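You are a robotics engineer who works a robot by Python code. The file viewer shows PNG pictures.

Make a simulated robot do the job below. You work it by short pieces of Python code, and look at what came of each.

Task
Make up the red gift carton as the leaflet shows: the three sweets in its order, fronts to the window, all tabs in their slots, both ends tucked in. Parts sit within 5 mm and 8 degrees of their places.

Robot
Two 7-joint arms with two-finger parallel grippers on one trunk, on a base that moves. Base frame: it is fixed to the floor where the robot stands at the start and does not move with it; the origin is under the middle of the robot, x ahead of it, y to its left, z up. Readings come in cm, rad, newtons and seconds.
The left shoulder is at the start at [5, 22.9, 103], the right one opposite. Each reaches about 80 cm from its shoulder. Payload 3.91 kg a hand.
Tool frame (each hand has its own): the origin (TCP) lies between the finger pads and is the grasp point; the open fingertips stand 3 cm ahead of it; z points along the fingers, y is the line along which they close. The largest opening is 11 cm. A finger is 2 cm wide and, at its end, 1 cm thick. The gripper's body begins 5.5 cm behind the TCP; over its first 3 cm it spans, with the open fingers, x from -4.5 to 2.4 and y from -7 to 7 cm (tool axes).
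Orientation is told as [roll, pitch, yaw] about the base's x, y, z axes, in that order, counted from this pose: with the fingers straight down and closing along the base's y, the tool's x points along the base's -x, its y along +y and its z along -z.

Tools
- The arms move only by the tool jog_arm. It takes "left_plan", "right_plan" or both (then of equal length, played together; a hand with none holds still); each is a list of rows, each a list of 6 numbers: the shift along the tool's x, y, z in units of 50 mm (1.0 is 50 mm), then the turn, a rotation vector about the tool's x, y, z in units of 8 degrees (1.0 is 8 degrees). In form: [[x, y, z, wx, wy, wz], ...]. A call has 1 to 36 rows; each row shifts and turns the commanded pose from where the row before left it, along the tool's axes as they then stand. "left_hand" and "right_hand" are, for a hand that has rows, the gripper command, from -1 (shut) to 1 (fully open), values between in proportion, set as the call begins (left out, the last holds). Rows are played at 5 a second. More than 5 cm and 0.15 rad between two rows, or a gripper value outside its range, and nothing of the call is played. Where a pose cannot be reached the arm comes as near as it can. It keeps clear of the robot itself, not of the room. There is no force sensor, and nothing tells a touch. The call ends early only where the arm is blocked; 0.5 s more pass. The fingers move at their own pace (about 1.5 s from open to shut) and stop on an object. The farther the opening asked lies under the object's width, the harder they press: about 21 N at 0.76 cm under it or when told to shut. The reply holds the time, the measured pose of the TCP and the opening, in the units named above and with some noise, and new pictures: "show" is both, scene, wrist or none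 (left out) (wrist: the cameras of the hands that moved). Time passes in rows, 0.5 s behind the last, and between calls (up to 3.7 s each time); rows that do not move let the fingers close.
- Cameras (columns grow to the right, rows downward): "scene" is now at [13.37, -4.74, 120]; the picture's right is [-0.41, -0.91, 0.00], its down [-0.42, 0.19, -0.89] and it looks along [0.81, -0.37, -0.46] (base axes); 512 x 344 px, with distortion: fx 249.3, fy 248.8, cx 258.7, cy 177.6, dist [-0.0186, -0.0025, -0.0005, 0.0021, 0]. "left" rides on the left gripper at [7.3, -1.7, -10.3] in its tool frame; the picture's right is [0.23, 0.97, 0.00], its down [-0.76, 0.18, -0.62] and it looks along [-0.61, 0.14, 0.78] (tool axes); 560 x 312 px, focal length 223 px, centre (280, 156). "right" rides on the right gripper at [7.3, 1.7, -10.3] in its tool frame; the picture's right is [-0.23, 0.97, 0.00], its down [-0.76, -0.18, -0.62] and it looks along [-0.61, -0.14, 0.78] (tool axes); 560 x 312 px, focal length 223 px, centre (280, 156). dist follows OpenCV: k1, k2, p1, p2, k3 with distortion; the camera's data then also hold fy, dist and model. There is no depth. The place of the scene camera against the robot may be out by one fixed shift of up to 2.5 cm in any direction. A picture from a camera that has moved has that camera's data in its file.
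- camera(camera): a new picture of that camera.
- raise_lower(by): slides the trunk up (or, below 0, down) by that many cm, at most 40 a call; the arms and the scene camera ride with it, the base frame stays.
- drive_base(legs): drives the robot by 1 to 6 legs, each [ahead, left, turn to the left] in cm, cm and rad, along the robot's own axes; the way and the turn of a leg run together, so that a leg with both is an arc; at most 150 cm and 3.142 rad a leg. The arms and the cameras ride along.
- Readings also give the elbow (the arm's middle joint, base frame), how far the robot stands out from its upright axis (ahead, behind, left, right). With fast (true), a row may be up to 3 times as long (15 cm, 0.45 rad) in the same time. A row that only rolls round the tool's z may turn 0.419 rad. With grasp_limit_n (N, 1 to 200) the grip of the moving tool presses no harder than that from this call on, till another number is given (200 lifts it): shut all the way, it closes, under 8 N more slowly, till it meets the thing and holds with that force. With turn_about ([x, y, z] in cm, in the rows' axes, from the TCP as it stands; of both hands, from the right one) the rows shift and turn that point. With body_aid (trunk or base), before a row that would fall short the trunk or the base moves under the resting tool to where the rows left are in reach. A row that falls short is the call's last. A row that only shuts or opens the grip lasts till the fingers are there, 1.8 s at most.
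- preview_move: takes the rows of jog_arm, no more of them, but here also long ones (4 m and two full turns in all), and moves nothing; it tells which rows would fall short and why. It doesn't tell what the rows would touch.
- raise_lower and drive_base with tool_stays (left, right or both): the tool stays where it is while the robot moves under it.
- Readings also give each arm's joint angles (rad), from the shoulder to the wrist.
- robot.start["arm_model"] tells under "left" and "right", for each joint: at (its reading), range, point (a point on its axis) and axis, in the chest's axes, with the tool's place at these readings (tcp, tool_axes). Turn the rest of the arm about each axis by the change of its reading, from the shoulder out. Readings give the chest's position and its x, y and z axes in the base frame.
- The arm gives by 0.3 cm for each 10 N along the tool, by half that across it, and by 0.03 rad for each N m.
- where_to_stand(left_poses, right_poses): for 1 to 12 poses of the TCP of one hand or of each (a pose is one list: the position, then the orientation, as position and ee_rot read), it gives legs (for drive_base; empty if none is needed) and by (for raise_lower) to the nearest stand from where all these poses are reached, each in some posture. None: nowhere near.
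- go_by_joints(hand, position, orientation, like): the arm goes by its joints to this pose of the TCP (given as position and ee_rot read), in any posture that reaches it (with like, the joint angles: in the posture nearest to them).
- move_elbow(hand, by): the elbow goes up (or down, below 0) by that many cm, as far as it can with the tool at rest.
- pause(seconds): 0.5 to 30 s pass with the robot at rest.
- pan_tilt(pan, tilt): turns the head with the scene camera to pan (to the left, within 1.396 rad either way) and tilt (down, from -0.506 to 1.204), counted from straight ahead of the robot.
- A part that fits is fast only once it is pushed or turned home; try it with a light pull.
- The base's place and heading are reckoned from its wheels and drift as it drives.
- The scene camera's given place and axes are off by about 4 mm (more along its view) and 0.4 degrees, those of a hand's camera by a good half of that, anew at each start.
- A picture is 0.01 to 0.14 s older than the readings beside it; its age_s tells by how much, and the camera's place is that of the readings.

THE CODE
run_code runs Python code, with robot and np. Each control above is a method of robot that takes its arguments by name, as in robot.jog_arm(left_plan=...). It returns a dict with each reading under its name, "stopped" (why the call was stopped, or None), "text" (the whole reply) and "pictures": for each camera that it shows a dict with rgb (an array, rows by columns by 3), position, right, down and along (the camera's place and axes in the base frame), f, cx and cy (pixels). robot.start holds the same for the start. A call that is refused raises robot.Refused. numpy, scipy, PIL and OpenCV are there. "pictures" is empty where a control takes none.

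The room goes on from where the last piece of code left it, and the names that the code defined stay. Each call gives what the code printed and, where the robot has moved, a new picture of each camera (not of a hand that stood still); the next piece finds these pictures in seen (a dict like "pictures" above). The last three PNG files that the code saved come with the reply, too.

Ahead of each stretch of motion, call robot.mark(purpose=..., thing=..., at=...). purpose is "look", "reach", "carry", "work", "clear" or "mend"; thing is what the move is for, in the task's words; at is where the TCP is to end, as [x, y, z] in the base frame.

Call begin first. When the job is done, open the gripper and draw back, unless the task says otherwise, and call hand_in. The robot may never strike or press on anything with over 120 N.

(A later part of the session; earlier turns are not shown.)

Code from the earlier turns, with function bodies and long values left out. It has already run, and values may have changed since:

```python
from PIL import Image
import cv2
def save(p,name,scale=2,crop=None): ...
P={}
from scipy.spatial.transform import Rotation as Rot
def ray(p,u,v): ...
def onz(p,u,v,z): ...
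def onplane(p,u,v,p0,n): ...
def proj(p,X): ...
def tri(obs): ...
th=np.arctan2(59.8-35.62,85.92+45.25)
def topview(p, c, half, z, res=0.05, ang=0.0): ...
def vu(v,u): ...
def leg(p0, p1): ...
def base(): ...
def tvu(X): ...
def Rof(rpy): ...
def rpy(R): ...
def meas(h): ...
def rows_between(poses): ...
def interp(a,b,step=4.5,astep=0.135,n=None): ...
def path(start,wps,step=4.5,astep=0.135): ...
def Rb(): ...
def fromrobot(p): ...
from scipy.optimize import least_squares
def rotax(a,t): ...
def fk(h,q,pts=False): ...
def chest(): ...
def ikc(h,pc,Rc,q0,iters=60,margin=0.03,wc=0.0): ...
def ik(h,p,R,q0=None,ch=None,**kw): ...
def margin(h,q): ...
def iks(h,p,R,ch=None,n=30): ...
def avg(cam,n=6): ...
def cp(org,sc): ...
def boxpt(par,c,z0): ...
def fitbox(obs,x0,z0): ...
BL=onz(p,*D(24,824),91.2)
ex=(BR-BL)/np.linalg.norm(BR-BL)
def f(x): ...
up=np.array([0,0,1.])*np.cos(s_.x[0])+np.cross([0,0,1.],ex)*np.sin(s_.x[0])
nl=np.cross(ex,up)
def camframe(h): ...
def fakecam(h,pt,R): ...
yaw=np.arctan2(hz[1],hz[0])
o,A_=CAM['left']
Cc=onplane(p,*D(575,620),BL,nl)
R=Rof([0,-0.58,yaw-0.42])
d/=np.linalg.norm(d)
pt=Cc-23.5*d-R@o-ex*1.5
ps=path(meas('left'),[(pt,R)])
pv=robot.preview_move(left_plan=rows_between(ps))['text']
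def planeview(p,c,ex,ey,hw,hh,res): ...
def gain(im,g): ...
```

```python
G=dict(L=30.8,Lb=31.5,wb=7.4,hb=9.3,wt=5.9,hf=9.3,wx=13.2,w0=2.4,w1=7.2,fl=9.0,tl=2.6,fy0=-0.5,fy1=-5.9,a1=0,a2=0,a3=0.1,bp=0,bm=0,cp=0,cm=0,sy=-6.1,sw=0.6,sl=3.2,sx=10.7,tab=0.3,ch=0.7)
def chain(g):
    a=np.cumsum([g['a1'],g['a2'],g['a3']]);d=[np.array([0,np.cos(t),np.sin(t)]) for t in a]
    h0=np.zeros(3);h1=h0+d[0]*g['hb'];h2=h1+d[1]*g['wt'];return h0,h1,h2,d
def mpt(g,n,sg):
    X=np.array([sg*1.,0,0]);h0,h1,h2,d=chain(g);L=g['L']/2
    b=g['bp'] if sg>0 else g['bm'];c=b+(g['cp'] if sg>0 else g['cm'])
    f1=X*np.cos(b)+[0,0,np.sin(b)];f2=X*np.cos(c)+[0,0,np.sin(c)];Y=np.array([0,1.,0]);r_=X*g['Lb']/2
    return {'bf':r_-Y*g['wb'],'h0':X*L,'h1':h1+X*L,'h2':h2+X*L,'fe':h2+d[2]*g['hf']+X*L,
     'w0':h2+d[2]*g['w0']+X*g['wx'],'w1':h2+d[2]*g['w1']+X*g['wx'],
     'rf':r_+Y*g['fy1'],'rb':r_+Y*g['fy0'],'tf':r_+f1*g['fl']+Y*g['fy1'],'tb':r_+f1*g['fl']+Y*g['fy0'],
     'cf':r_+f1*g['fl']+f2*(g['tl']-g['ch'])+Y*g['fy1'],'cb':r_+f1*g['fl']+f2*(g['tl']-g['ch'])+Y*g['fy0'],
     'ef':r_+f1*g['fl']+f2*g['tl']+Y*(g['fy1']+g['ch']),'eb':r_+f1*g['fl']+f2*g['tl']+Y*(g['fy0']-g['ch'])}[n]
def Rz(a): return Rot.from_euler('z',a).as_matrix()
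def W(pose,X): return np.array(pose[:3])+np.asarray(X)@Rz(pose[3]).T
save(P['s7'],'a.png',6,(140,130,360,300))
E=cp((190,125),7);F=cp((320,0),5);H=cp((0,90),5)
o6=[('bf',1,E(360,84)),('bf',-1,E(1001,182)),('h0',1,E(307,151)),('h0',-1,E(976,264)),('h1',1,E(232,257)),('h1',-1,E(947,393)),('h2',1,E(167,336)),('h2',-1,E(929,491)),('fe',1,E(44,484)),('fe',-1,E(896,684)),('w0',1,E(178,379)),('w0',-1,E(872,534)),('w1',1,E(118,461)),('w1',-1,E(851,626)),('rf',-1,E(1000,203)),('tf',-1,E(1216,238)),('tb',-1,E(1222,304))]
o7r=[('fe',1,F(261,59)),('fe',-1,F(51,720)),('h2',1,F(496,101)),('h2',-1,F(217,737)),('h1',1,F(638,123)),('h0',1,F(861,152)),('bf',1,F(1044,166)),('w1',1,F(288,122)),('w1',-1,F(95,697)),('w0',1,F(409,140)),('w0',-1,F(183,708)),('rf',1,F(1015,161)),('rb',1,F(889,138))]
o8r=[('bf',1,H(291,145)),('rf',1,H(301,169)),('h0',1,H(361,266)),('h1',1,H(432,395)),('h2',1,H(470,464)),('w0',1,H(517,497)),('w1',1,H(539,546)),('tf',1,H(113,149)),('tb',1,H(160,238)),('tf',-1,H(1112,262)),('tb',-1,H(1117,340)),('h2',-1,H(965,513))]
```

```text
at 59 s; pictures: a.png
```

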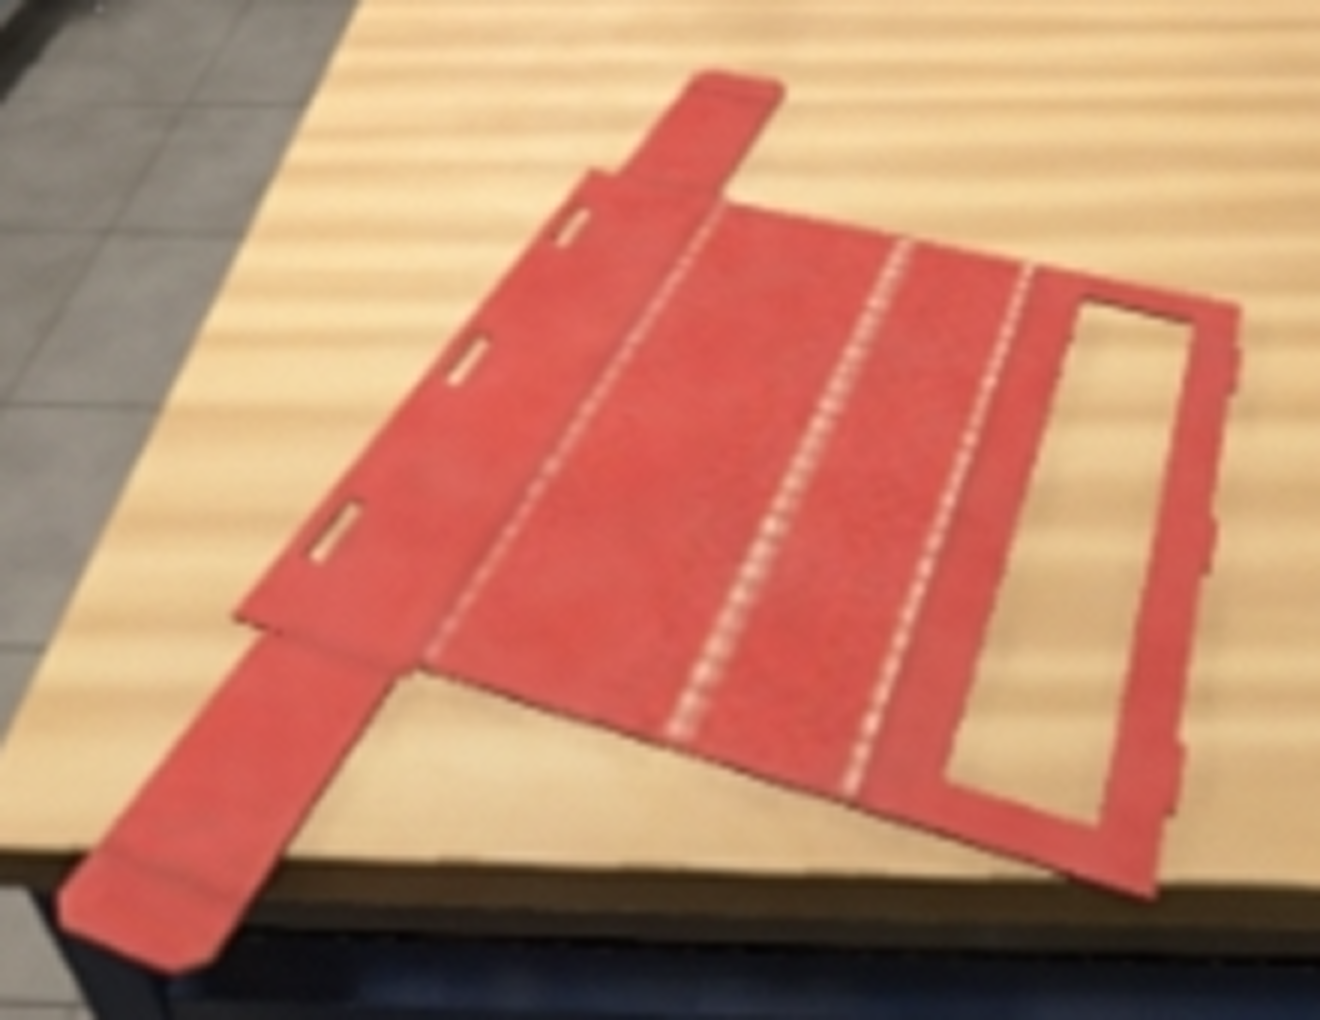

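```python
J=cp((140,130),6)
o7=[('bf',1,J(233,616)),('bf',-1,J(591,168)),('h0',1,J(424,665)),('h0',-1,J(729,201)),('h1',1,J(677,745)),('h1',-1,J(907,237)),('h2',1,J(848,800)),('h2',-1,J(1032,263)),('fe',1,J(1156,899)),('fe',-1,J(1241,305)),('w0',1,J(945,777)),('w0',-1,J(1084,296)),('w1',1,J(1098,826)),('w1',-1,J(1195,320)),('rf',1,J(265,628)),('rb',1,J(403,672)),('tf',1,J(97,851)),('tb',1,J(241,905)),('cf',1,J(60,893)),('cb',1,J(214,955)),('ef',1,J(62,922)),('eb',1,J(177,974)),('rf',-1,J(618,174)),('rb',-1,J(722,193)),('tf',-1,J(684,88)),('tb',-1,J(779,106))]
views=[(P['s6'],o6),(P['s7'],o7),(P['r7'],o7r),(P['r8'],o8r)]
keys=['L','Lb','wb','hb','wt','hf','wx','w0','w1','fl','tl','fy0','fy1','a1','a2','a3','bp','bm','cp']
def unpack(x):
    g=dict(G);g.update(zip(keys,x[:len(keys)]));ps=x[len(keys):].reshape(-1,3);return g,[[a,b,91.2,c] for a,b,c in ps]
def f(x):
    g,ps=unpack(x)
    return np.concatenate([(proj(p,[W(po,mpt(g,n,sg)) for n,sg,_ in o_])-np.array([uv for _,_,uv in o_])).ravel() for (p,o_),po in zip(views,ps)])
x0=np.r_[[G[k_] for k_ in keys],np.tile([87,76,th+np.pi/2-0.31],4)]
s_=least_squares(f,x0,loss='soft_l1');g,ps=unpack(s_.x)
print({k_:round(float(g[k_]),3) for k_ in keys});print(np.array(ps),np.sqrt(np.mean(s_.fun**2)),np.abs(s_.fun).max())
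sd=np.sqrt(np.diag(np.linalg.inv(s_.jac.T@s_.jac)))*0.4;print(dict(zip(keys,sd.round(3).tolist())))
print([mpt(g,n,1) for n in('h1','h2','fe','tf','ef')])
```

```text
{'L': 30.675, 'Lb': 31.7, 'wb': 7.502, 'hb': 9.386, 'wt': 5.929, 'hf': 9.546, 'wx': 13.56, 'w0': 2.674, 'w1': 7.589, 'fl': 9.377, 'tl': 2.367, 'fy0': -0.612, 'fy1': -6.098, 'a1': 0.005, 'a2': -0.004, 'a3': -0.01, 'bp': -0.003, 'bm': -0.007, 'cp': 0.014}
[[84.95 75.55 91.2   1.44]
 [85.58 76.49 91.2   1.44]
 [83.94 77.18 91.2   1.44]
 [85.62 75.38 91.2   1.46]] 0.3767470530304814 1.9620982481265052
{'L': 0.055, 'Lb': 0.07, 'wb': 0.075, 'hb': 0.078, 'wt': 0.071, 'hf': 0.063, 'wx': 0.033, 'w0': 0.059, 'w1': 0.06, 'fl': 0.051, 'tl': 0.061, 'fy0': 0.066, 'fy1': 0.066, 'a1': 0.008, 'a2': 0.02, 'a3': 0.019, 'bp': 0.008, 'bm': 0.008, 'cp': 0.06}
[array([15.34,  9.39,  0.05]), array([15.34, 15.32,  0.06]), array([15.34, 24.86, -0.02]), array([25.23, -6.1 , -0.03]), array([27.59, -5.4 , -0.01])]
at 59 s; pictures: none, as the robot has not moved
```

```python
G.update({k_:float(g[k_]) for k_ in keys});G.update(a1=0,a2=0,a3=0,bp=0,bm=0,cp=0,cm=0)
# table frame (v,u): near edge v=51, far edge v=114.3, left end u=79.5, right end u=-55
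TF=dict(a=th+0.0266);TF['o']=vu(121.31,-55.18)-Rz(TF['a'])[:2,:2]@[114.3,-55]
def T(v,u,z=None):
    p_=TF['o']+Rz(TF['a'])[:2,:2]@[v,u];return p_ if z is None else np.array([*p_,z])
def Ti(X): return np.r_[Rz(TF['a'])[:2,:2].T@(np.array(X[:2])-TF['o']),X[2:3]]
def Tb(v,u,a): return [*T(v,u),TF['a']+a]
def whereami(): b=base();return np.r_[Ti(b[:2]),(b[2]-TF['a']+np.pi)%(2*np.pi)-np.pi]
print(whereami())
p0,Rl=meas('left');pt=fromrobot([40,24,121])
ps=path((p0,Rl),[(p0+(pt-p0)*0.3+nl*2,Rl),(pt,Rb()@Rof([0,-0.3,-0.3]))]);pv=robot.preview_move(left_plan=rows_between(ps))['text'];print(pv)
if pv.startswith('every'):
    robot.mark(purpose='clear',thing='leaflet',at=pt.tolist())
    last=robot.jog_arm(left_plan=rows_between(ps))
    robot.mark(purpose='reach',thing='red gift carton',at=T(88,60,100).tolist())
    p1=Tb(152,79,np.pi);p2=Tb(114,118,-np.pi/2);p3=Tb(56,118,-np.pi/2)
    last=robot.drive_base(legs=[leg(base(),p1),leg(p1,p2),leg(p2,p3)]);print(last['text'],whereami())
    P['s10']=last['pictures']['scene'];save(P['s10'],'a.png',2.5)
```

```text
[153.59 -16.66  -3.08]
every row is in reach
clock: 79.2
left_position: [70.08, 85.58, 121.13]
left_ee_rot: [0.005, -0.3, -1.615]
left_grip_width: 10.99
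left_joint angles: [-0.593, 2.133, 1.141, 1.986, -1.133, 1.525, -2.522]
left_elbow: [87.38, 114.92, 132.3]
right_position: [14.6, 75.73, 130.78]
right_ee_rot: [-0.002, -0.002, -1.32]
right_grip_width: 10.99
right_joint angles: [-0.154, 2.354, 0.648, 1.599, -0.745, 1.855, -2.658]
right_elbow: [-3.55, 97.72, 140.08]
trunk travel left (down, up): [-39.8, 10.5]
robot x, y, heading: [37.06, 117.75, -1.316]
stands out: [43.6, 29.5, 55.0, 51.4]
chest position: [36.74, 118.35, 117.86]
chest axes: [[0.2488, -0.9685, 0.0], [0.9685, 0.2488, 0.0006], [-0.0005, -0.0001, 1.0]]
head pan, tilt: [0.002, 0.651]
cut short: leg 2 [ 55.17 110.89  -1.52]
at 79 s; pictures: scene, right, left, a.png
```

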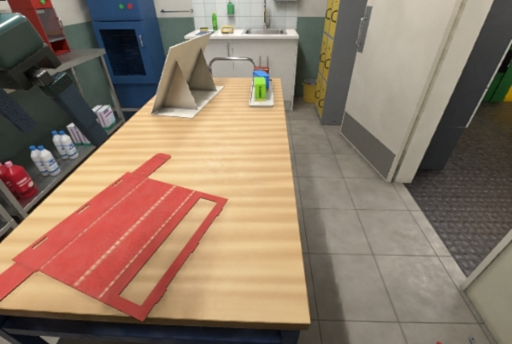

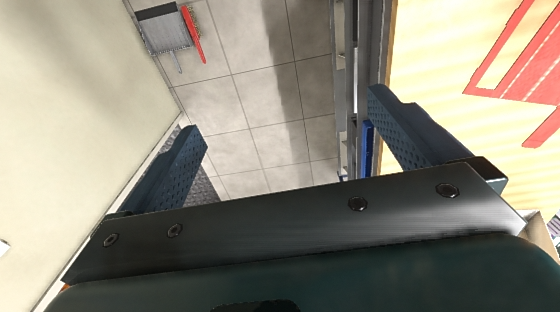

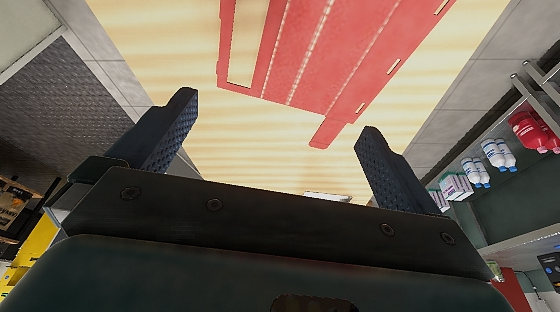

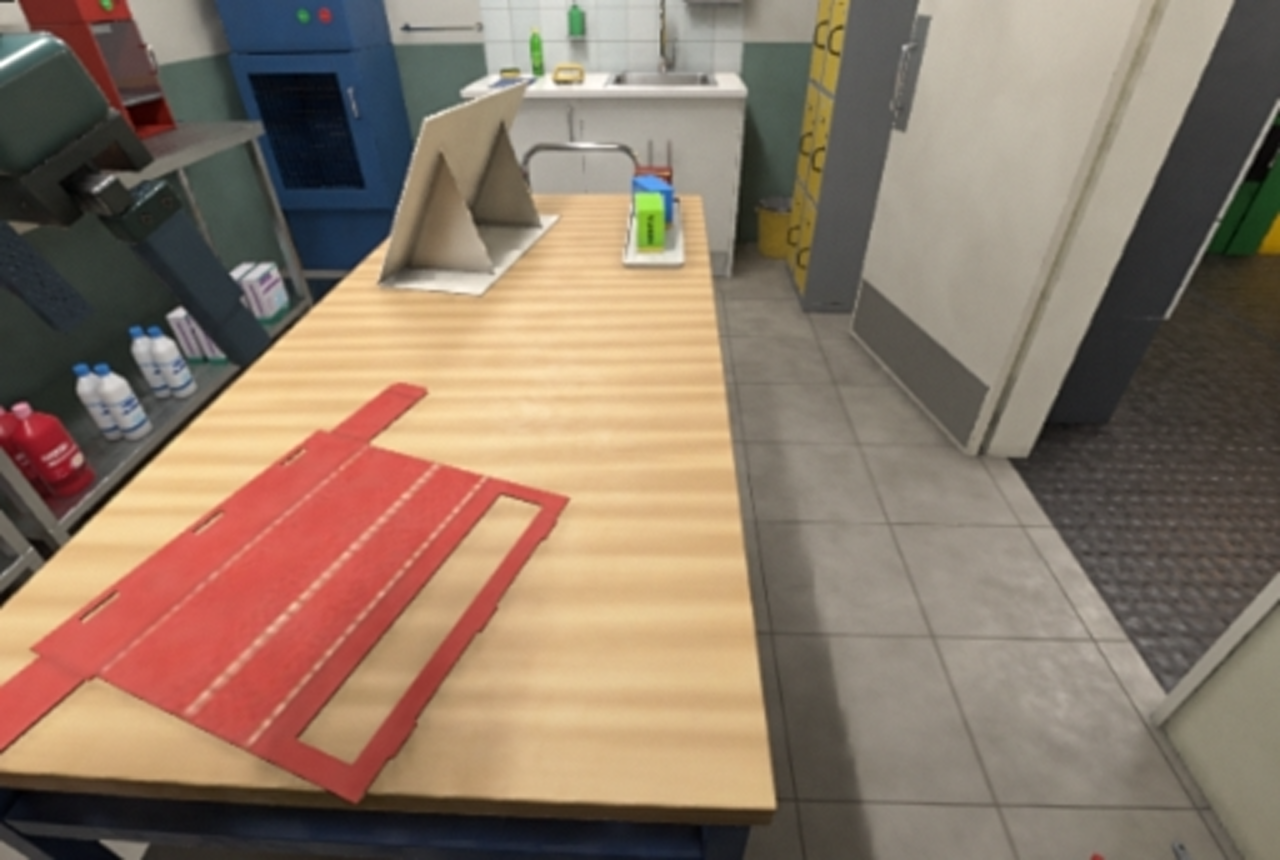

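```python
P['s10']=avg('scene',4);P['l10']=avg('left',4);P['r10']=seen['right']
p=P['s10']
NL=onz(p,*cp((0,0),2.5)(776,808),91.1);NR=onz(p,*cp((0,0),2.5)(702,195),91.1);e_=onz(p,*cp((0,0),2.5)(0,772),91.1)
print(Ti(NL),Ti(NR),Ti(e_))
TF['a']=np.arctan2(*(NL-NR)[1::-1])-np.pi/2;TF['o']=NL[:2]-Rz(TF['a'])[:2,:2]@[51,79.5];print(TF,whereami(),Ti(e_))
def redness(p):
    im=p['rgb'].astype(np.float32);return (im[...,0]-im[...,1])/(im[...,0]+im[...,1]+10)
from scipy.ndimage import map_coordinates
def flat_edges(g):
    E_=[];h0,h1,h2,d=chain(g);X=np.array([1.,0,0]);Y=np.array([0,1.,0])
    for sg in(1,-1):
        m=lambda n:mpt(g,n,sg)
        E_+=[(m('h0'),m('h1')),(m('h1'),m('h2')),(m('h2'),m('fe')),(m('w0'),m('w1')),(m('rf'),m('tf')),(m('rb'),m('tb')),(m('ef'),m('eb'))]
        fe=h2+d[2]*g['hf'];E_+=[(fe+X*sg*2,fe+X*sg*8.7),(fe+X*sg*12.6,fe+X*sg*15.2)]
    E_+=[(mpt(g,'bf',1),mpt(g,'bf',-1)),(mpt(g,'w0',1),mpt(g,'w0',-1)),(mpt(g,'w1',1),mpt(g,'w1',-1))]
    return E_
def samples(E_,ds=0.8):
    S=[]
    for i,(a,b) in enumerate(E_):
        n=max(2,int(np.linalg.norm(b-a)/ds))
        S+=[(i,t) for t in np.linspace(0.1,0.9,n)]
    return S
def sp(E_,S): return np.array([E_[i][0]+(E_[i][1]-E_[i][0])*t for i,t in S]),np.array([E_[i][1]-E_[i][0] for i,t in S])
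def findedges(p,Xw,Dw,rad):
    uv=proj(p,Xw);tn=proj(p,Xw+Dw*1e-3)-uv;tn/=np.linalg.norm(tn,axis=1)[:,None];nn=np.c_[-tn[:,1],tn[:,0]]
    Rr=redness(p);gch=p['rgb'][...,1].astype(np.float32);ts=np.arange(-rad-2,rad+2.01,0.25)
    pts=uv[:,None]+nn[:,None]*ts[None,:,None];h_,w_=Rr.shape
    pr=map_coordinates(Rr,[pts[...,1],pts[...,0]],order=1,mode='nearest');pg=map_coordinates(gch,[pts[...,1],pts[...,0]],order=1,mode='nearest')
    gr=pg[:,4:]-pg[:,:-4];tt=ts[2:-2];out=np.full(len(uv),np.nan)
    for i in range(len(uv)):
        if not(3<uv[i,0]<w_-4 and 3<uv[i,1]<h_-4):continue
        j=8+np.argmax(np.abs(gr[i,8:-8]));a,b=pr[i,j+2-8],pr[i,j+2+8];ga,gb=pg[i,j+2-8],pg[i,j+2+8]
        if max(a,b)<0.2 or min(a,b)>0.18 or max(ga,gb)<110 or (a-b)*(ga-gb)>0:continue
        w=np.abs(gr[i,j-3:j+4]);out[i]=(w*tt[j-3:j+4]).sum()/w.sum()
    return uv+nn*out[:,None],nn,~np.isnan(out)
def fitblank(ps_,pose,g=None,free=(0,1,3),gk=(),rads=(8,4,2.5),edges=flat_edges):
    g=dict(g or G);pose=np.array(pose,float);free=list(free);S=samples(edges(g))
    def un(x):
        po=pose.copy();po[free]=x[:len(free)];gg=dict(g);gg.update(zip(gk,x[len(free):]));return po,gg
    x=np.r_[pose[free],[g[k_] for k_ in gk]]
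    for rad in rads:
        po,gg=un(x);X,Dd=sp(edges(gg),S);ob_=[findedges(p,W(po,X),Dd@Rz(po[3]).T,rad) for p in ps_]
        def f(x):
            po,gg=un(x);X=W(po,sp(edges(gg),S)[0])
            return np.concatenate([((proj(p,X[ok])-uv[ok])*nn[ok]).sum(1) for p,(uv,nn,ok) in zip(ps_,ob_)])
        s_=least_squares(f,x,loss='cauchy',f_scale=max(0.4,rad/6));x=s_.x
    po,gg=un(x);return po,gg,(len(s_.fun),float(np.median(np.abs(s_.fun))))
def overlay(p,E_,pose,name,scale=3,crop=None,col=(0,255,255)):
    im=p['rgb'];x0=y0=0
    if crop:x0,y0,x1,y1=crop;im=im[y0:y1,x0:x1]
    im=cv2.resize(np.ascontiguousarray(im),None,fx=scale,fy=scale,interpolation=cv2.INTER_CUBIC)
    for a,b in E_:
        Xs=np.linspace(a,b,8);Xs=W(pose,Xs) if pose is not None else Xs
        if ((Xs-p['position'])@p['along']).min()<1:continue
        uv=(proj(p,Xs)-[x0,y0]+0.5)*scale-0.5
        cv2.polylines(im,[np.round(uv*16).astype(np.int32)],False,col,1,cv2.LINE_AA,4)
    Image.fromarray(im).save(name)
h0p=onz(p,*cp((0,0),2.5)(97,678),91.2);h0m=onz(p,*cp((0,0),2.5)(368,444),91.2)
po0=[*((h0p+h0m)/2),np.arctan2(*(h0p-h0m)[1::-1])]
for nm in('s10','l10'):
    po,gg,st=fitblank([P[nm]],po0);print(nm,po,st,Ti(po[:3]),po[3]-TF['a'])
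    overlay(P[nm],flat_edges(G),po,nm+'.png',2.5)
print(fitblank([P['l10']],po,free=(0,1,2,3))[::2])
```

```text
[48.3  80.42 91.1 ] [ 49.6  -54.59  91.1 ] [99.88 81.18 91.1 ]
{'a': np.float64(0.2185139916288974), 'o': array([ 4.1 , -2.15])} [ 58.17 109.9   -1.53] [102.58  79.76  91.1 ]
s10 [85.44 75.28 91.2   1.47] (227, 0.3558874418566695) [96.2  57.95 91.2 ] 1.2482070268450531
l10 [84.98 75.89 91.2   1.46] (149, 0.49954327661870523) [95.88 58.65 91.2 ] 1.244335640240405
(array([84.99, 75.59, 90.91,  1.46]), (150, 0.1619491557589811))
at 79 s; pictures: s10.png, l10.png
```

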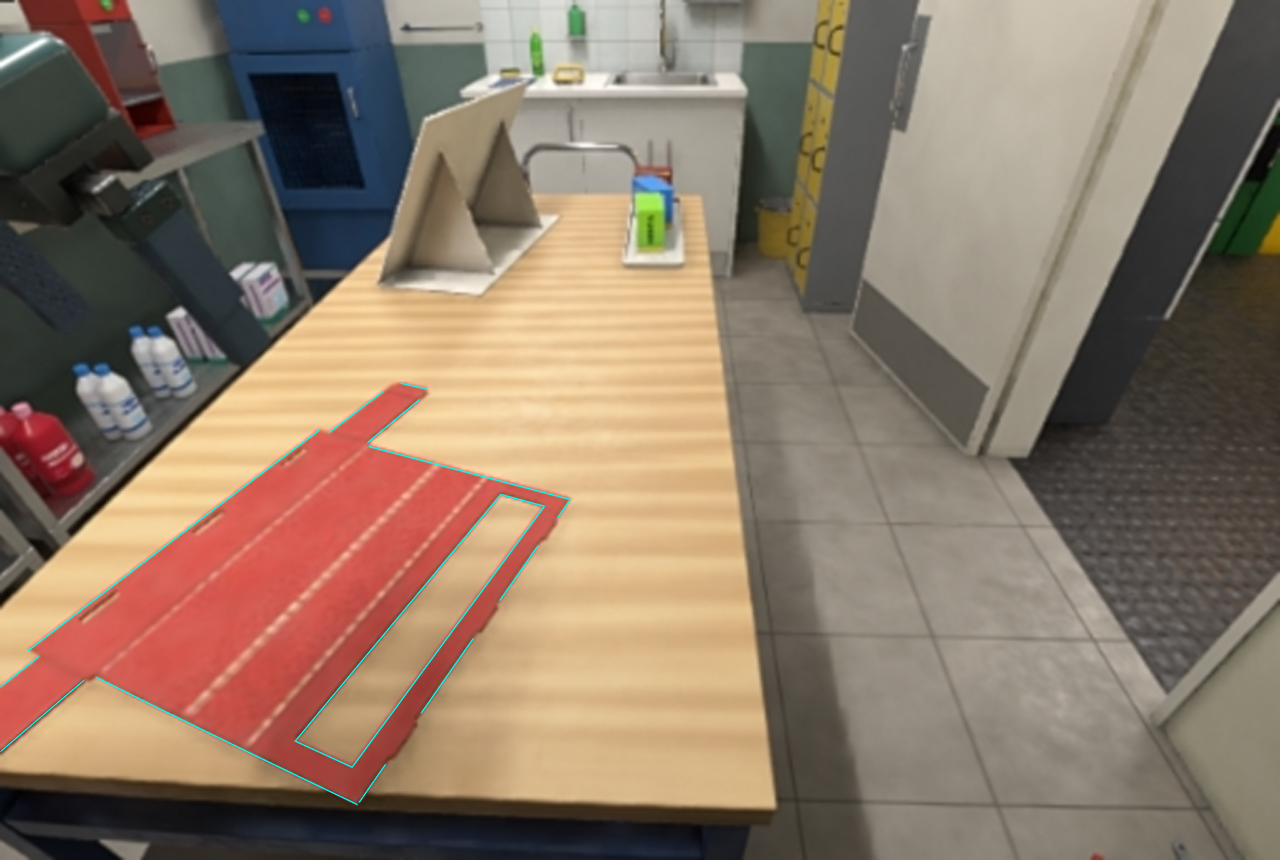

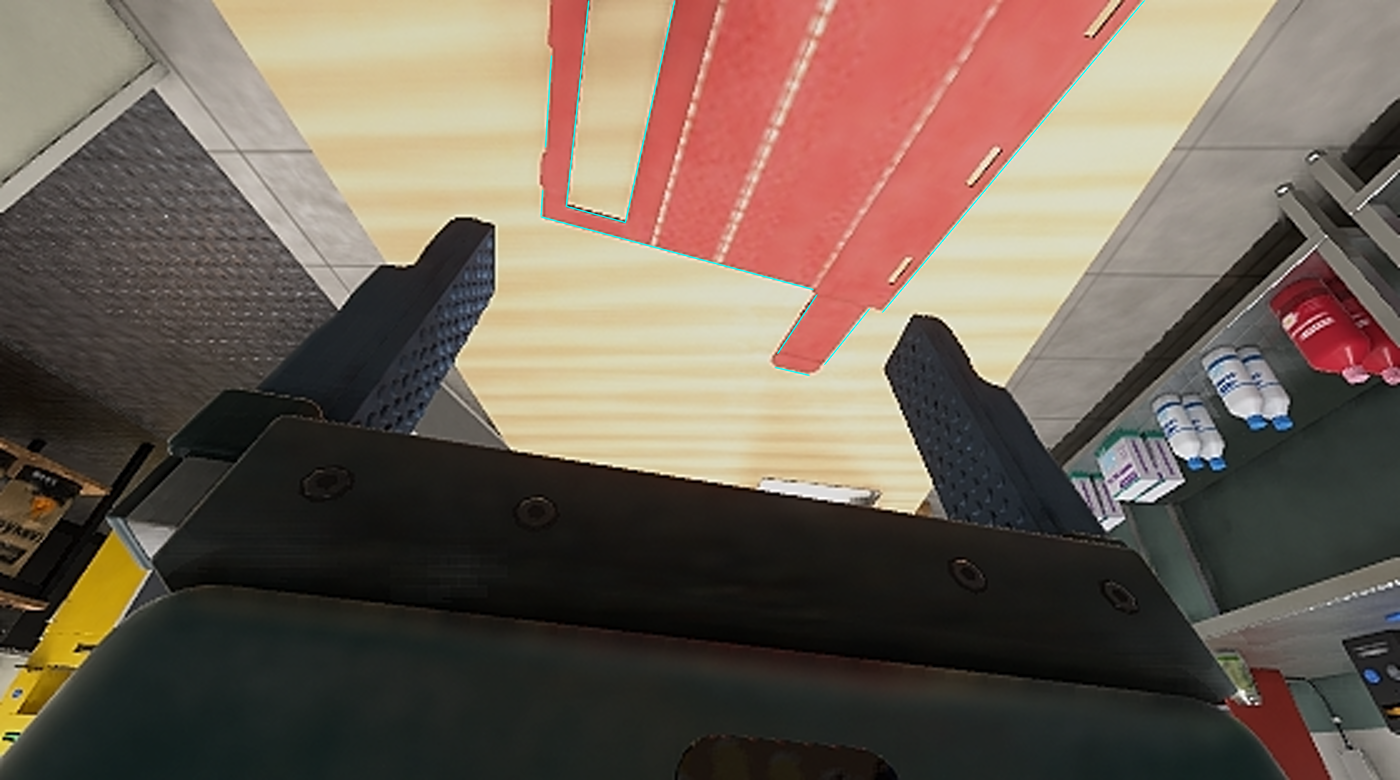

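```python
def RxM(a): return Rot.from_euler('x',a).as_matrix()
def RyM(a): return Rot.from_euler('y',a).as_matrix()
def frame(z,x=None,y=None):
    z=np.array(z,float);z/=np.linalg.norm(z)
    if x is not None: x=np.array(x,float);x=x-z*(x@z);x/=np.linalg.norm(x);y=np.cross(z,x)
    else: y=np.array(y,float);y=y-z*(y@z);y/=np.linalg.norm(y);x=np.cross(y,z)
    return np.array([x,y,z]).T
def bestik(h,p,R,ch,seeds):
    best=None
    for q0 in seeds:
        q,e,a=ik(h,p,R,q0,ch,wc=0.4,iters=50)
        sc=margin(h,q)[[0,1,2,3,4,5,6]].min()-e-5*a
        if best is None or sc>best[0]:best=(sc,q,e)
    return best
def chk(h,poses,st,seeds):
    ch=(np.array([st[0],st[1],st[3]]),Rz(st[2]));out=[]
    for p,R in poses:
        sc,q,e=bestik(h,p,R,ch,seeds);seeds=[q];out.append((round(float(sc),2),q.round(2).tolist(),fk(h,q,True)[2][3].round().tolist()))
    return out
O=np.array([64,0,91.]);RL0=frame([1,0,0],x=[0,1,0])
Lp=[(O+[-16.5,12.3*np.cos(a),12.3*np.sin(a)],RxM(a)@RL0) for a in(0,np.pi/4,np.pi/2)]+[(O+[-16.5,-3,9.4],RxM(np.pi)@RL0)]
Rp=[(O+[-4,-3,4],Rof([0,0,0])),(O+[-4,-9,2],frame([0,0.7,-0.7],x=[-1,0,0]))]
seedsL=[[0.3,0.6,-0.5,1.8,a,b,c] for a in(-1.5,1.5) for b in(-.5,.5) for c in(-2,0,2)]
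seedsR=[[1.0,0.7,1.0,1.5,a,b,c] for a in(-1.5,1.5) for b in(-1,1) for c in(-2,0,2)]
for st in[(10,-12,0.3,118),(10,-5,0,118),(14,-20,0.5,118)]:
    print(st)
    for o_ in chk('left',Lp,st,seedsL):print(' L',o_)
    for o_ in chk('right',Rp,st,seedsR):print(' R',o_)
```

```text
(10, -12, 0.3, 118)
 L (0.41, [-0.11, 0.58, -0.66, 2.1, -1.12, -0.51, -0.1], [4.0, 39.0, -27.0])
 L (0.17, [0.2, 0.67, -0.94, 2.34, -0.78, -0.89, -1.13], [11.0, 41.0, -25.0])
 L (0.17, [0.49, 0.43, -1.28, 2.33, -0.78, -1.27, -2.0], [19.0, 34.0, -25.0])
 L (0.11, [1.41, 0.17, -2.16, 2.22, -0.4, -1.88, -2.76], [35.0, 26.0, -6.0])
 R (0.55, [1.56, 0.35, -1.68, 1.44, -1.57, 1.46, -1.75], [35.0, -32.0, -1.0])
 R (0.72, [1.07, 0.9, -1.28, 1.79, -1.49, 0.83, -2.16], [23.0, -46.0, -10.0])
(10, -5, 0, 118)
 L (0.29, [-0.14, 0.74, -0.88, 2.22, -1.28, -1.04, 0.05], [3.0, 43.0, -24.0])
 L (0.05, [-0.07, 0.59, -0.87, 2.45, -1.06, -1.12, -1.17], [5.0, 39.0, -27.0])
 L (0.14, [0.15, 0.28, -1.1, 2.36, -1.09, -1.33, -2.18], [11.0, 30.0, -30.0])
 L (-2.13, [1.14, 0.31, -1.96, 2.22, -0.59, -1.98, -2.97], [32.0, 31.0, -13.0])
 R (0.51, [1.56, 0.11, -1.69, 1.26, -1.55, 1.45, -1.99], [36.0, -24.0, -1.0])
 R (0.56, [1.07, 0.59, -1.2, 1.53, -1.41, 1.05, -2.43], [29.0, -39.0, -12.0])
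(14, -20, 0.5, 118)
 L (0.48, [-0.05, 0.66, -0.61, 2.03, -1.07, -0.24, -0.0], [5.0, 41.0, -25.0])
 L (0.21, [0.38, 0.87, -1.03, 2.3, -0.71, -0.68, -0.92], [14.0, 45.0, -19.0])
 L (0.1, [0.65, 0.65, -1.36, 2.4, -0.65, -1.09, -1.84], [21.0, 40.0, -20.0])
 L (0.18, [1.41, 0.36, -2.19, 2.32, -0.59, -1.62, -2.78], [34.0, 32.0, -6.0])
 R (0.55, [1.56, 0.41, -1.68, 1.55, -1.58, 1.45, -1.5], [34.0, -33.0, -0.0])
 R (0.5, [1.09, 1.01, -1.39, 2.01, -1.81, 0.69, -1.69], [21.0, -48.0, -8.0])
at 79 s; pictures: none, as the robot has not moved
```

```python
robot.mark(purpose='reach',thing='red gift carton',at=T(84,62,102).tolist())
p1=Tb(49,114,-1.50);p2=Tb(16.5,78,0)
last=robot.drive_base(legs=[leg(base(),p1),leg(p1,p2)]);print(last['text'],whereami())
P['s11']=last['pictures']['scene'];save(P['s11'],'a.png',2.5)
```

```text
clock: 85.6
left_position: [36.24, 109.17, 121.09]
left_ee_rot: [0.004, -0.298, -0.072]
left_grip_width: 10.99
left_joint angles: [-0.593, 2.133, 1.141, 1.986, -1.133, 1.524, -2.522]
left_elbow: [7.53, 127.51, 132.37]
right_position: [44.8, 53.37, 130.94]
right_ee_rot: [0.0, 0.001, 0.223]
right_grip_width: 10.99
right_joint angles: [-0.154, 2.354, 0.648, 1.599, -0.745, 1.855, -2.658]
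right_elbow: [22.12, 36.09, 140.09]
trunk travel left (down, up): [-39.8, 10.5]
robot x, y, heading: [2.79, 77.41, 0.224]
stands out: [43.6, 29.5, 55.1, 51.4]
chest position: [2.69, 76.79, 117.8]
chest axes: [[0.9757, 0.2193, 0.0], [-0.2193, 0.9757, 0.0003], [0.0, -0.0003, 1.0]]
head pan, tilt: [0.002, 0.651]
cut short: leg 2 [15.97 77.95  0.01]
at 86 s; pictures: scene, right, left, a.png
```

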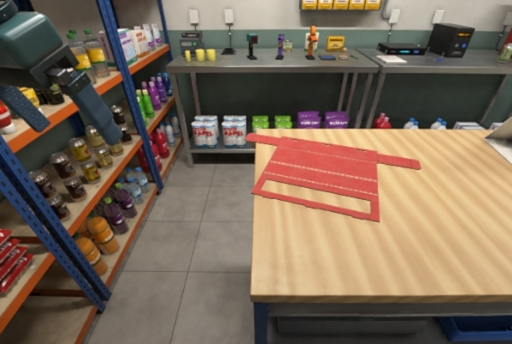

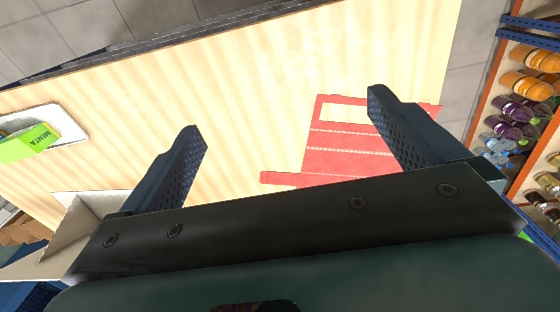

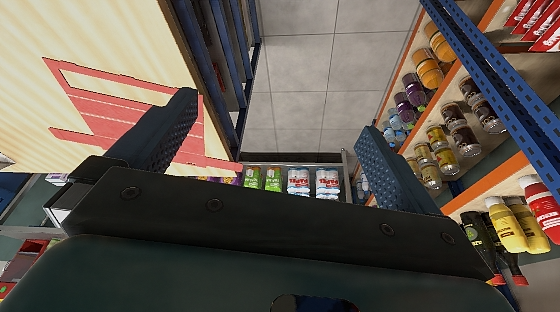

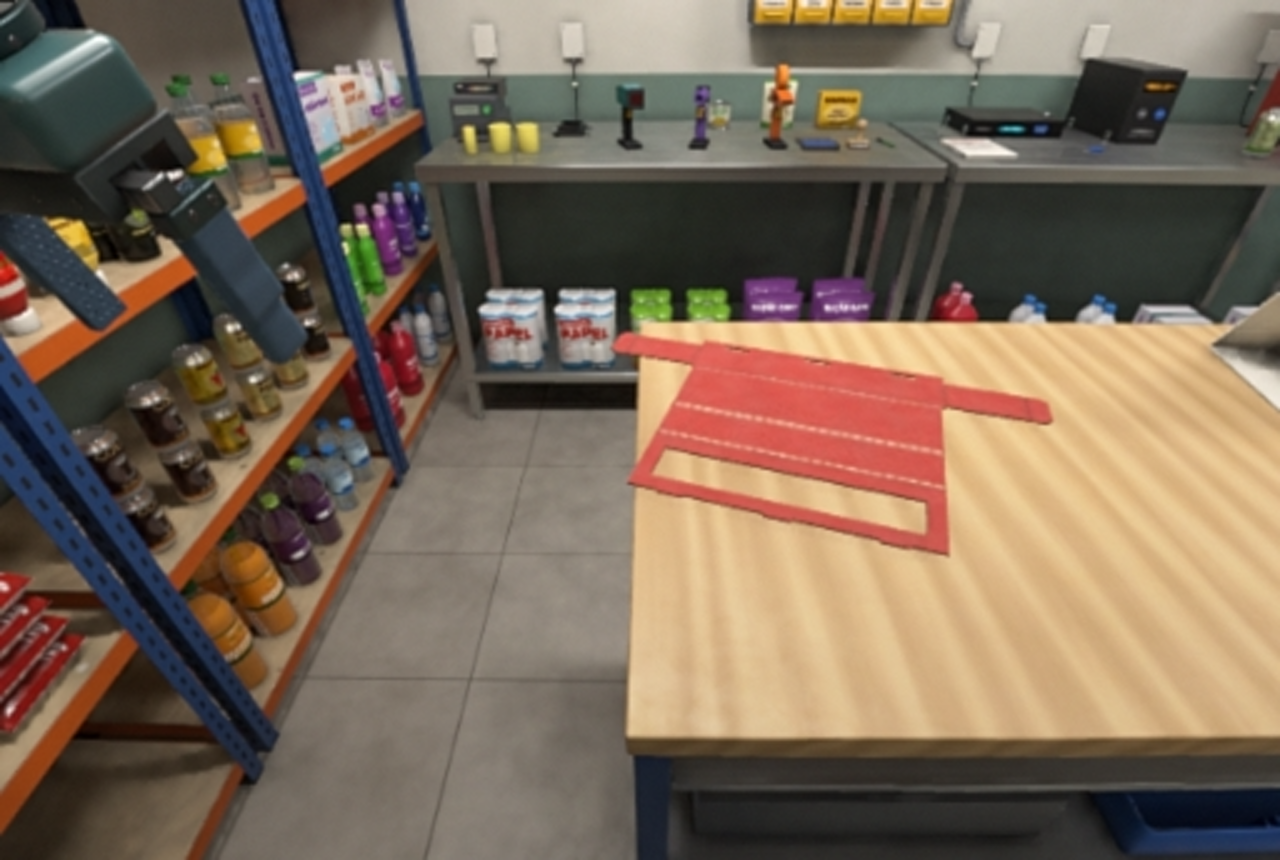

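```python
p=P['s11'];c25=cp((0,0),2.5)
NL=onz(p,*c25(626,737),91.0);e_=onz(p,*c25(1279,739),91.0);FL=onz(p,*c25(638,323),91.0);print(Ti(NL),Ti(e_),Ti(FL))
TF['a']=np.arctan2(*(NL-e_)[1::-1])-np.pi/2;TF['o']=NL[:2]-Rz(TF['a'])[:2,:2]@[51,79.5];print(TF,whereami(),Ti(FL))
po=np.array([*T(96.2,58,91.1),TF['a']+1.246]);po,_,st=fitblank([p],po);print(Ti(po[:3]),po[3]-TF['a'],st)
def dragposes(o0,a0,o1,a1,press,yaw0,tilt,n):
    out=[]
    c0=o0+Rz(a0)@press;c1=o1+Rz(a1)@press
    for t in np.linspace(0,1,n):
        R=Rof([0,-tilt,yaw0+(a1-a0)*t]);tip=c0+(c1-c0)*t;out.append((tip-R@[0,0,3],R))
    return out
dp=dragposes(np.array([96.2,58,91]),1.246,np.array([64,16,91]),0,np.array([0,11,0]),0.35,0.55,5)
seeds=[[1.3,0.5,-1.4,1.5,a,b,c] for a,b in((-1.5,1.3),(1.5,-1.3)) for c in(-2,0,2)]
for st in[(18,30,0,118),(18,26,0,118)]:
    for sd_ in (seeds[:3],seeds[3:]):
        print(st)
        for o_ in chk('left',dp,st,sd_):print(' L',o_)
```

```text
[51.15 79.06 91.  ] [50.77 33.8  91.  ] [114.52  79.28  91.  ]
{'a': np.float64(0.2101877506693992), 'o': array([ 3.6 , -2.27])} [15.83 78.1   0.01] [114.37  80.25  91.  ]
[96.45 57.94 91.1 ] 1.2510540875581855 (246, 0.42689420272964546)
(18, 30, 0, 118)
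 L (0.83, [1.51, 0.66, -1.74, 1.19, -2.02, 1.04, -2.09], [31.0, 40.0, -2.0])
 L (0.77, [1.51, 0.74, -1.74, 1.54, -2.09, 1.03, -2.11], [29.0, 42.0, -2.0])
 L (0.75, [1.51, 0.72, -1.75, 1.76, -2.11, 1.0, -2.19], [30.0, 42.0, -2.0])
 L (0.63, [1.54, 0.62, -1.8, 1.88, -2.09, 0.95, -2.28], [31.0, 39.0, -1.0])
 L (0.61, [1.59, 0.44, -1.87, 1.9, -2.03, 0.86, -2.38], [34.0, 34.0, 0.0])
(18, 30, 0, 118)
 L (0.83, [1.3, 0.66, -1.37, 1.19, 0.92, -1.18, 0.96], [30.0, 40.0, -6.0])
 L (0.8, [1.23, 0.73, -1.33, 1.54, 0.9, -1.21, 0.9], [28.0, 42.0, -8.0])
 L (0.75, [1.19, 0.71, -1.34, 1.76, 0.9, -1.2, 0.8], [28.0, 42.0, -9.0])
 L (0.64, [1.18, 0.62, -1.37, 1.88, 0.93, -1.2, 0.68], [30.0, 39.0, -10.0])
 L (0.61, [1.19, 0.47, -1.41, 1.9, 0.97, -1.18, 0.54], [32.0, 35.0, -10.0])
(18, 26, 0, 118)
 L (0.81, [1.5, 0.72, -1.72, 1.15, -1.99, 1.0, -2.19], [29.0, 42.0, -2.0])
 L (0.79, [1.49, 0.82, -1.72, 1.53, -2.06, 0.99, -2.21], [27.0, 44.0, -2.0])
 L (0.72, [1.5, 0.82, -1.73, 1.77, -2.08, 0.97, -2.28], [27.0, 44.0, -2.0])
 L (0.6, [1.52, 0.74, -1.78, 1.91, -2.07, 0.92, -2.37], [29.0, 42.0, -2.0])
 L (0.54, [1.59, 0.57, -1.86, 1.97, -2.02, 0.84, -2.46], [32.0, 38.0, -0.0])
(18, 26, 0, 118)
 L (0.87, [1.29, 0.72, -1.34, 1.15, 0.95, -1.14, 0.87], [29.0, 42.0, -6.0])
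 L (0.84, [1.2, 0.81, -1.29, 1.53, 0.93, -1.17, 0.81], [26.0, 44.0, -8.0])
 L (0.74, [1.16, 0.81, -1.29, 1.77, 0.94, -1.17, 0.71], [26.0, 44.0, -9.0])
 L (0.6, [1.14, 0.74, -1.32, 1.91, 0.96, -1.17, 0.6], [27.0, 42.0, -10.0])
 L (0.54, [1.15, 0.59, -1.37, 1.97, 1.0, -1.17, 0.47], [30.0, 39.0, -10.0])
at 86 s; pictures: none, as the robot has not moved
```

```python
last=robot.drive_base(legs=[leg(base(),Tb(18,30,0))]);print(last['text'],whereami())
P['s12']=avg('scene',4);P['l12']=avg('left',4);P['r12']=avg('right',4);save(P['s12'],'a.png',2.5)
```

```text
clock: 90.2
left_position: [48.28, 64.39, 121.05]
left_ee_rot: [0.005, -0.297, -0.09]
left_grip_width: 10.99
left_joint angles: [-0.593, 2.133, 1.141, 1.986, -1.133, 1.525, -2.522]
left_elbow: [19.82, 83.18, 132.4]
right_position: [55.52, 8.47, 130.99]
right_ee_rot: [-0.001, -0.001, 0.202]
right_grip_width: 10.99
right_joint angles: [-0.154, 2.354, 0.648, 1.599, -0.745, 1.855, -2.658]
right_elbow: [32.98, -8.62, 139.76]
trunk travel left (down, up): [-39.8, 10.5]
robot x, y, heading: [13.65, 32.74, 0.205]
stands out: [43.6, 29.5, 55.1, 51.4]
chest position: [13.99, 32.59, 117.78]
chest axes: [[0.9792, 0.2029, 0.0001], [-0.2029, 0.9792, -0.0003], [-0.0001, 0.0003, 1.0]]
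head pan, tilt: [0.002, 0.651] [17.13 32.15 -0.01]
at 90 s; pictures: scene, right, left, a.png
```

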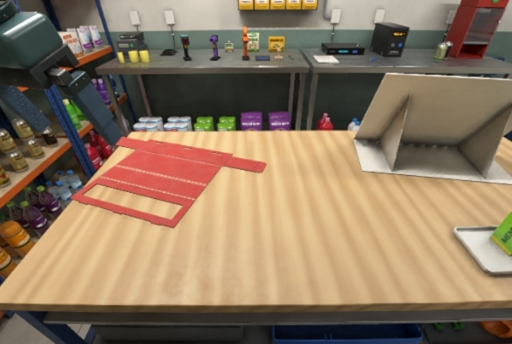

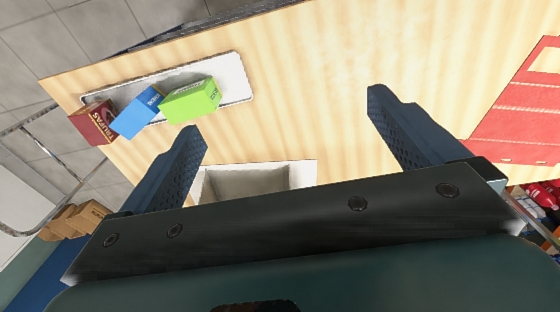

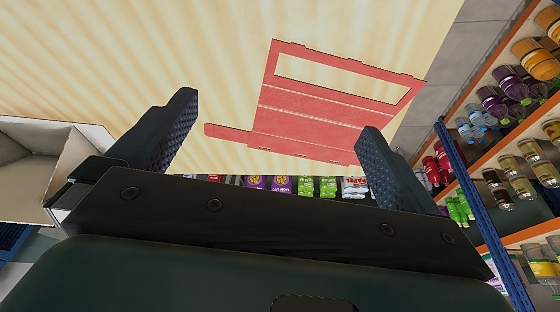

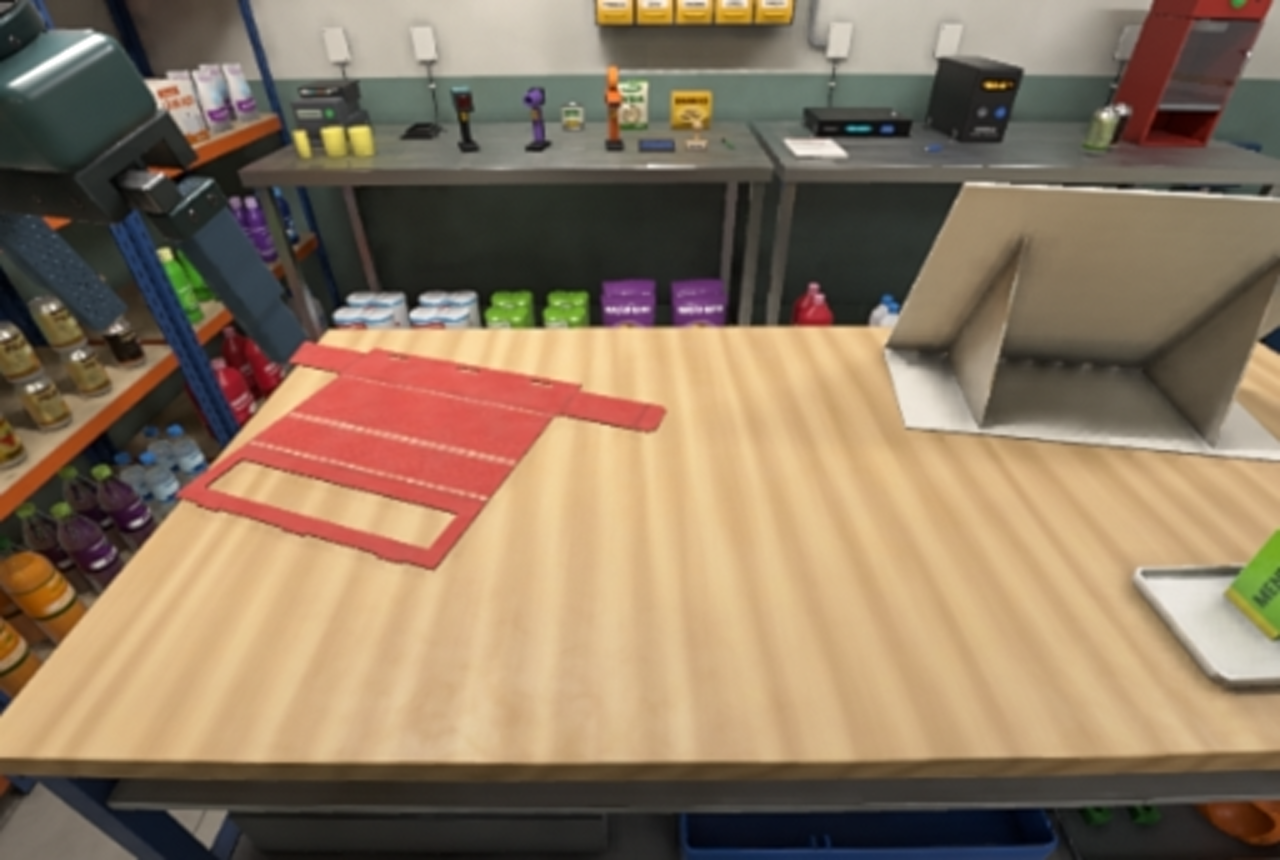

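```python
po=np.array([*T(96.4,58,91.0),TF['a']+1.25])
for nm in('s12','l12','r12'):
    a_,_,st=fitblank([P[nm]],po,free=(0,1,2,3));print(nm,a_,Ti(a_[:3]),a_[3]-TF['a'],st)
po,g2,st=fitblank([P[n] for n in('s12','l12','r12')],po,free=(0,1,2,3),gk=('L','wb','hb','hf','wx','w0','w1','fy0','fy1'));print(po,st,{k_:round(float(g2[k_]),2) for k_ in('L','wb','hb','hf','wx','w0','w1','fy0','fy1')})
p=P['s12'];print([Ti(onz(p,*c25(*uv),90.9)) for uv in((0,758),(1279,752),(0,715),(330,327))])
PO=po.copy();press=np.array([0,10.5,0]);Rd=Rof([0,-0.55,TF['a']+0.35])
tip=W(PO,press);pt=tip+[0,0,11]-Rd@[0,0,3]
q,e,a=ik('left',pt,Rd,[1.51,0.66,-1.74,1.19,-2.02,1.04,-2.09],wc=0.3);print(q,e,a)
robot.mark(purpose='reach',thing='red gift carton',at=(tip-Rd@[0,0,3]).tolist())
last=robot.go_by_joints(hand='left',position=pt.tolist(),orientation=rpy(Rd).tolist(),like=q.tolist());print(last['text'],pt)
P['l13']=avg('left',4);P['s13']=avg('scene',4)
```

```text
s12 [85.54 73.59 91.37  1.46] [95.96 57.1  91.37] 1.2516201974236587 (233, 0.22812640835759374)
l12 [84.59 74.63 90.92  1.46] [95.25 58.31 90.92] 1.246629663817685 (213, 0.2310156075507839)
r12 [84.58 73.22 91.53  1.46] [94.95 56.94 91.53] 1.2526462569432713 (65, 0.14411228747607685)
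[93.66 73.95 90.2   1.46] (371, 0.30816713482302394) {'L': 31.42, 'wb': -0.48, 'hb': 15.83, 'hf': 10.32, 'wx': 13.67, 'w0': 3.36, 'w1': 9.7, 'fy0': 6.19, 'fy1': 0.25}
[array([50.93, 76.23, 90.9 ]), array([ 51.27, -11.39,  90.9 ]), array([54.04, 78.78, 90.9 ]), array([115.55,  79.07,  90.9 ])]
[ 1.62  0.2  -1.66  0.38 -1.78  1.12 -2.54] 0.03325066730981128 0.0006676430593767486
clock: 95.5
left_position: [81.83, 74.17, 103.77]
left_ee_rot: [0.002, -0.553, 0.557]
left_grip_width: 10.99
left_joint angles: [1.614, 0.204, -1.621, 0.393, -1.822, 1.126, -2.534]
left_elbow: [43.16, 66.33, 119.3]
right_position: [55.53, 8.46, 130.98]
right_ee_rot: [-0.001, -0.001, 0.202]
right_grip_width: 10.99
right_joint angles: [-0.152, 2.354, 0.646, 1.6, -0.744, 1.854, -2.66]
right_elbow: [32.98, -8.62, 139.76]
trunk travel left (down, up): [-39.8, 10.5]
robot x, y, heading: [13.65, 32.73, 0.205]
stands out: [79.4, 29.5, 34.1, 51.3]
chest position: [14.0, 32.57, 117.81]
chest axes: [[0.9792, 0.2029, 0.0], [-0.2029, 0.9792, -0.0003], [-0.0001, 0.0003, 1.0]]
head pan, tilt: [0.002, 0.651] [ 81.9   74.27 103.76]
at 95 s; pictures: scene, left
```

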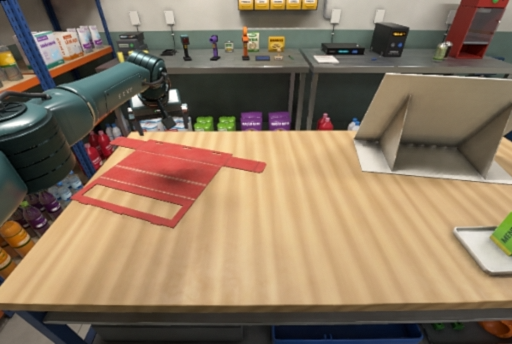

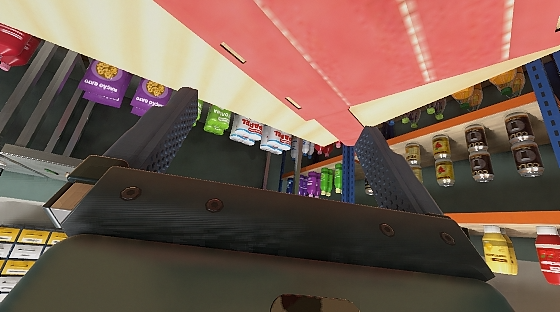

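```python
CAL={'scene':np.zeros(6),'left':np.zeros(6),'right':np.zeros(6)}
def cal(p,c):
    M=np.array([p['right'],p['down'],p['along']],float).T;u_,_,vt=np.linalg.svd(M);M=u_@vt
    q=dict(p);M2=M@Rot.from_rotvec(c[3:]).as_matrix();q['position']=np.array(p['position'])+M@c[:3];q['right'],q['down'],q['along']=M2.T;return q
cname={'s':'scene','l':'left','r':'right'}
def bundle(groups,poses0,g0,gk,edges=flat_edges,rads=(3,2.5),verbose=True):
    S=samples(edges(g0));cams=['scene','left','right']
    # observations found from each view's own best pose
    obs=[]
    for gi,(names,po) in enumerate(zip(groups,poses0)):
        for nm in names:
            p=cal(P[nm],CAL[cname[nm[0]]]);a_,_,st=fitblank([p],po,g0,free=(0,1,2,3),rads=(10,6,3,2.5))
            X,Dd=sp(edges(g0),S);uv,nn,ok=findedges(p,W(a_,X),Dd@Rz(a_[3]).T,2.5);obs.append((gi,nm,uv,nn,ok))
            if verbose:print(nm,a_,st)
    def un(x):
        cs=dict(zip(cams,x[:18].reshape(3,6)));g=dict(g0);g.update(zip(gk,x[19:19+len(gk)]))
        return cs,g,[[a,b,x[18],c] for a,b,c in x[19+len(gk):].reshape(-1,3)]
    pri=np.r_[[1.2]*3,[0.006]*3,[0.25]*3,[0.004]*3,[0.25]*3,[0.004]*3]
    def f(x):
        cs,g,pos=un(x);X=sp(edges(g),S)[0];r_=[]
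        for gi,nm,uv,nn,ok in obs:
            r_.append(((proj(cal(P[nm],cs[cname[nm[0]]]),W(pos[gi],X[ok]))-uv[ok])*nn[ok]).sum(1))
        return np.r_[np.concatenate(r_),x[:18]/pri,(x[19:19+len(gk)]-[g0[k_] for k_ in gk])/0.3]
    x0=np.r_[np.concatenate([CAL[c] for c in cams]),91,[g0[k_] for k_ in gk],np.array(poses0)[:,[0,1,3]].ravel()]
    s_=least_squares(f,x0,loss='soft_l1',f_scale=0.7,x_scale='jac');cs,g,pos=un(s_.x)
    sd=np.sqrt(np.diag(np.linalg.inv(s_.jac.T@s_.jac)))
    return cs,g,pos,np.median(np.abs(s_.fun)),sd
groups=[['s6','r6'],['s7','r7'],['s10','l10'],['s12','l12','r12','l13']]
poses0=[[84.7,75.7,91.1,1.44],[84.8,76.8,91.1,1.44],[85.2,75.5,91.1,1.46],[84.8,74.2,91.0,1.46]]
gk=('L','Lb','wb','hf','wx','w0','w1','fl','fy0','fy1')
cs,g2,pos,med,sd=bundle(groups,poses0,G,gk)
np.set_printoptions(precision=3)
print(cs,med,np.array(pos),sd[:19]);print({k_:round(float(g2[k_]),2) for k_ in gk})
```

```text
s6 [84.51 75.56 91.44  1.43] (245, 0.2369580177888022)
r6 [83.53 75.21 91.38  1.43] (135, 0.24981401972110373)
s7 [85.65 76.81 91.29  1.44] (239, 0.22708011902079697)
r7 [83.76 77.34 91.44  1.44] (174, 0.2000096077620982)
s10 [85.29 75.34 91.38  1.47] (226, 0.22912466683886668)
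l10 [84.99 75.59 90.91  1.46] (150, 0.16556347888942127)
s12 [85.54 73.6  91.37  1.46] (233, 0.23039747339459676)
l12 [84.59 74.63 90.92  1.46] (213, 0.23152120167883722)
r12 [84.57 73.22 91.54  1.46] (64, 0.13678258572347435)
l13 [84.74 74.11 91.2   1.46] (66, 0.07311646228132376)
{'scene': array([ 0.636,  0.629, -0.39 , -0.003, -0.009,  0.   ]), 'left': array([ 0.055, -0.076,  0.146, -0.004, -0.   ,  0.006]), 'right': array([ 2.241,  0.287, -0.555,  0.004, -0.022, -0.001])} 0.3527884073244161 [[84.14  75.748 90.645  1.438]
 [85.384 77.019 90.645  1.442]
 [85.318 75.799 90.645  1.465]
 [85.195 74.804 90.645  1.456]] [0.325 0.295 0.335 0.001 0.003 0.002 0.197 0.25  0.243 0.002 0.003 0.003 0.489 0.334 0.354 0.003 0.004 0.003 0.362]
{'L': 31.15, 'Lb': 31.77, 'wb': 7.66, 'hf': 9.72, 'wx': 13.63, 'w0': 2.79, 'w1': 7.65, 'fl': 9.59, 'fy0': -0.48, 'fy1': -6.2}
at 95 s; pictures: none, as the robot has not moved
```

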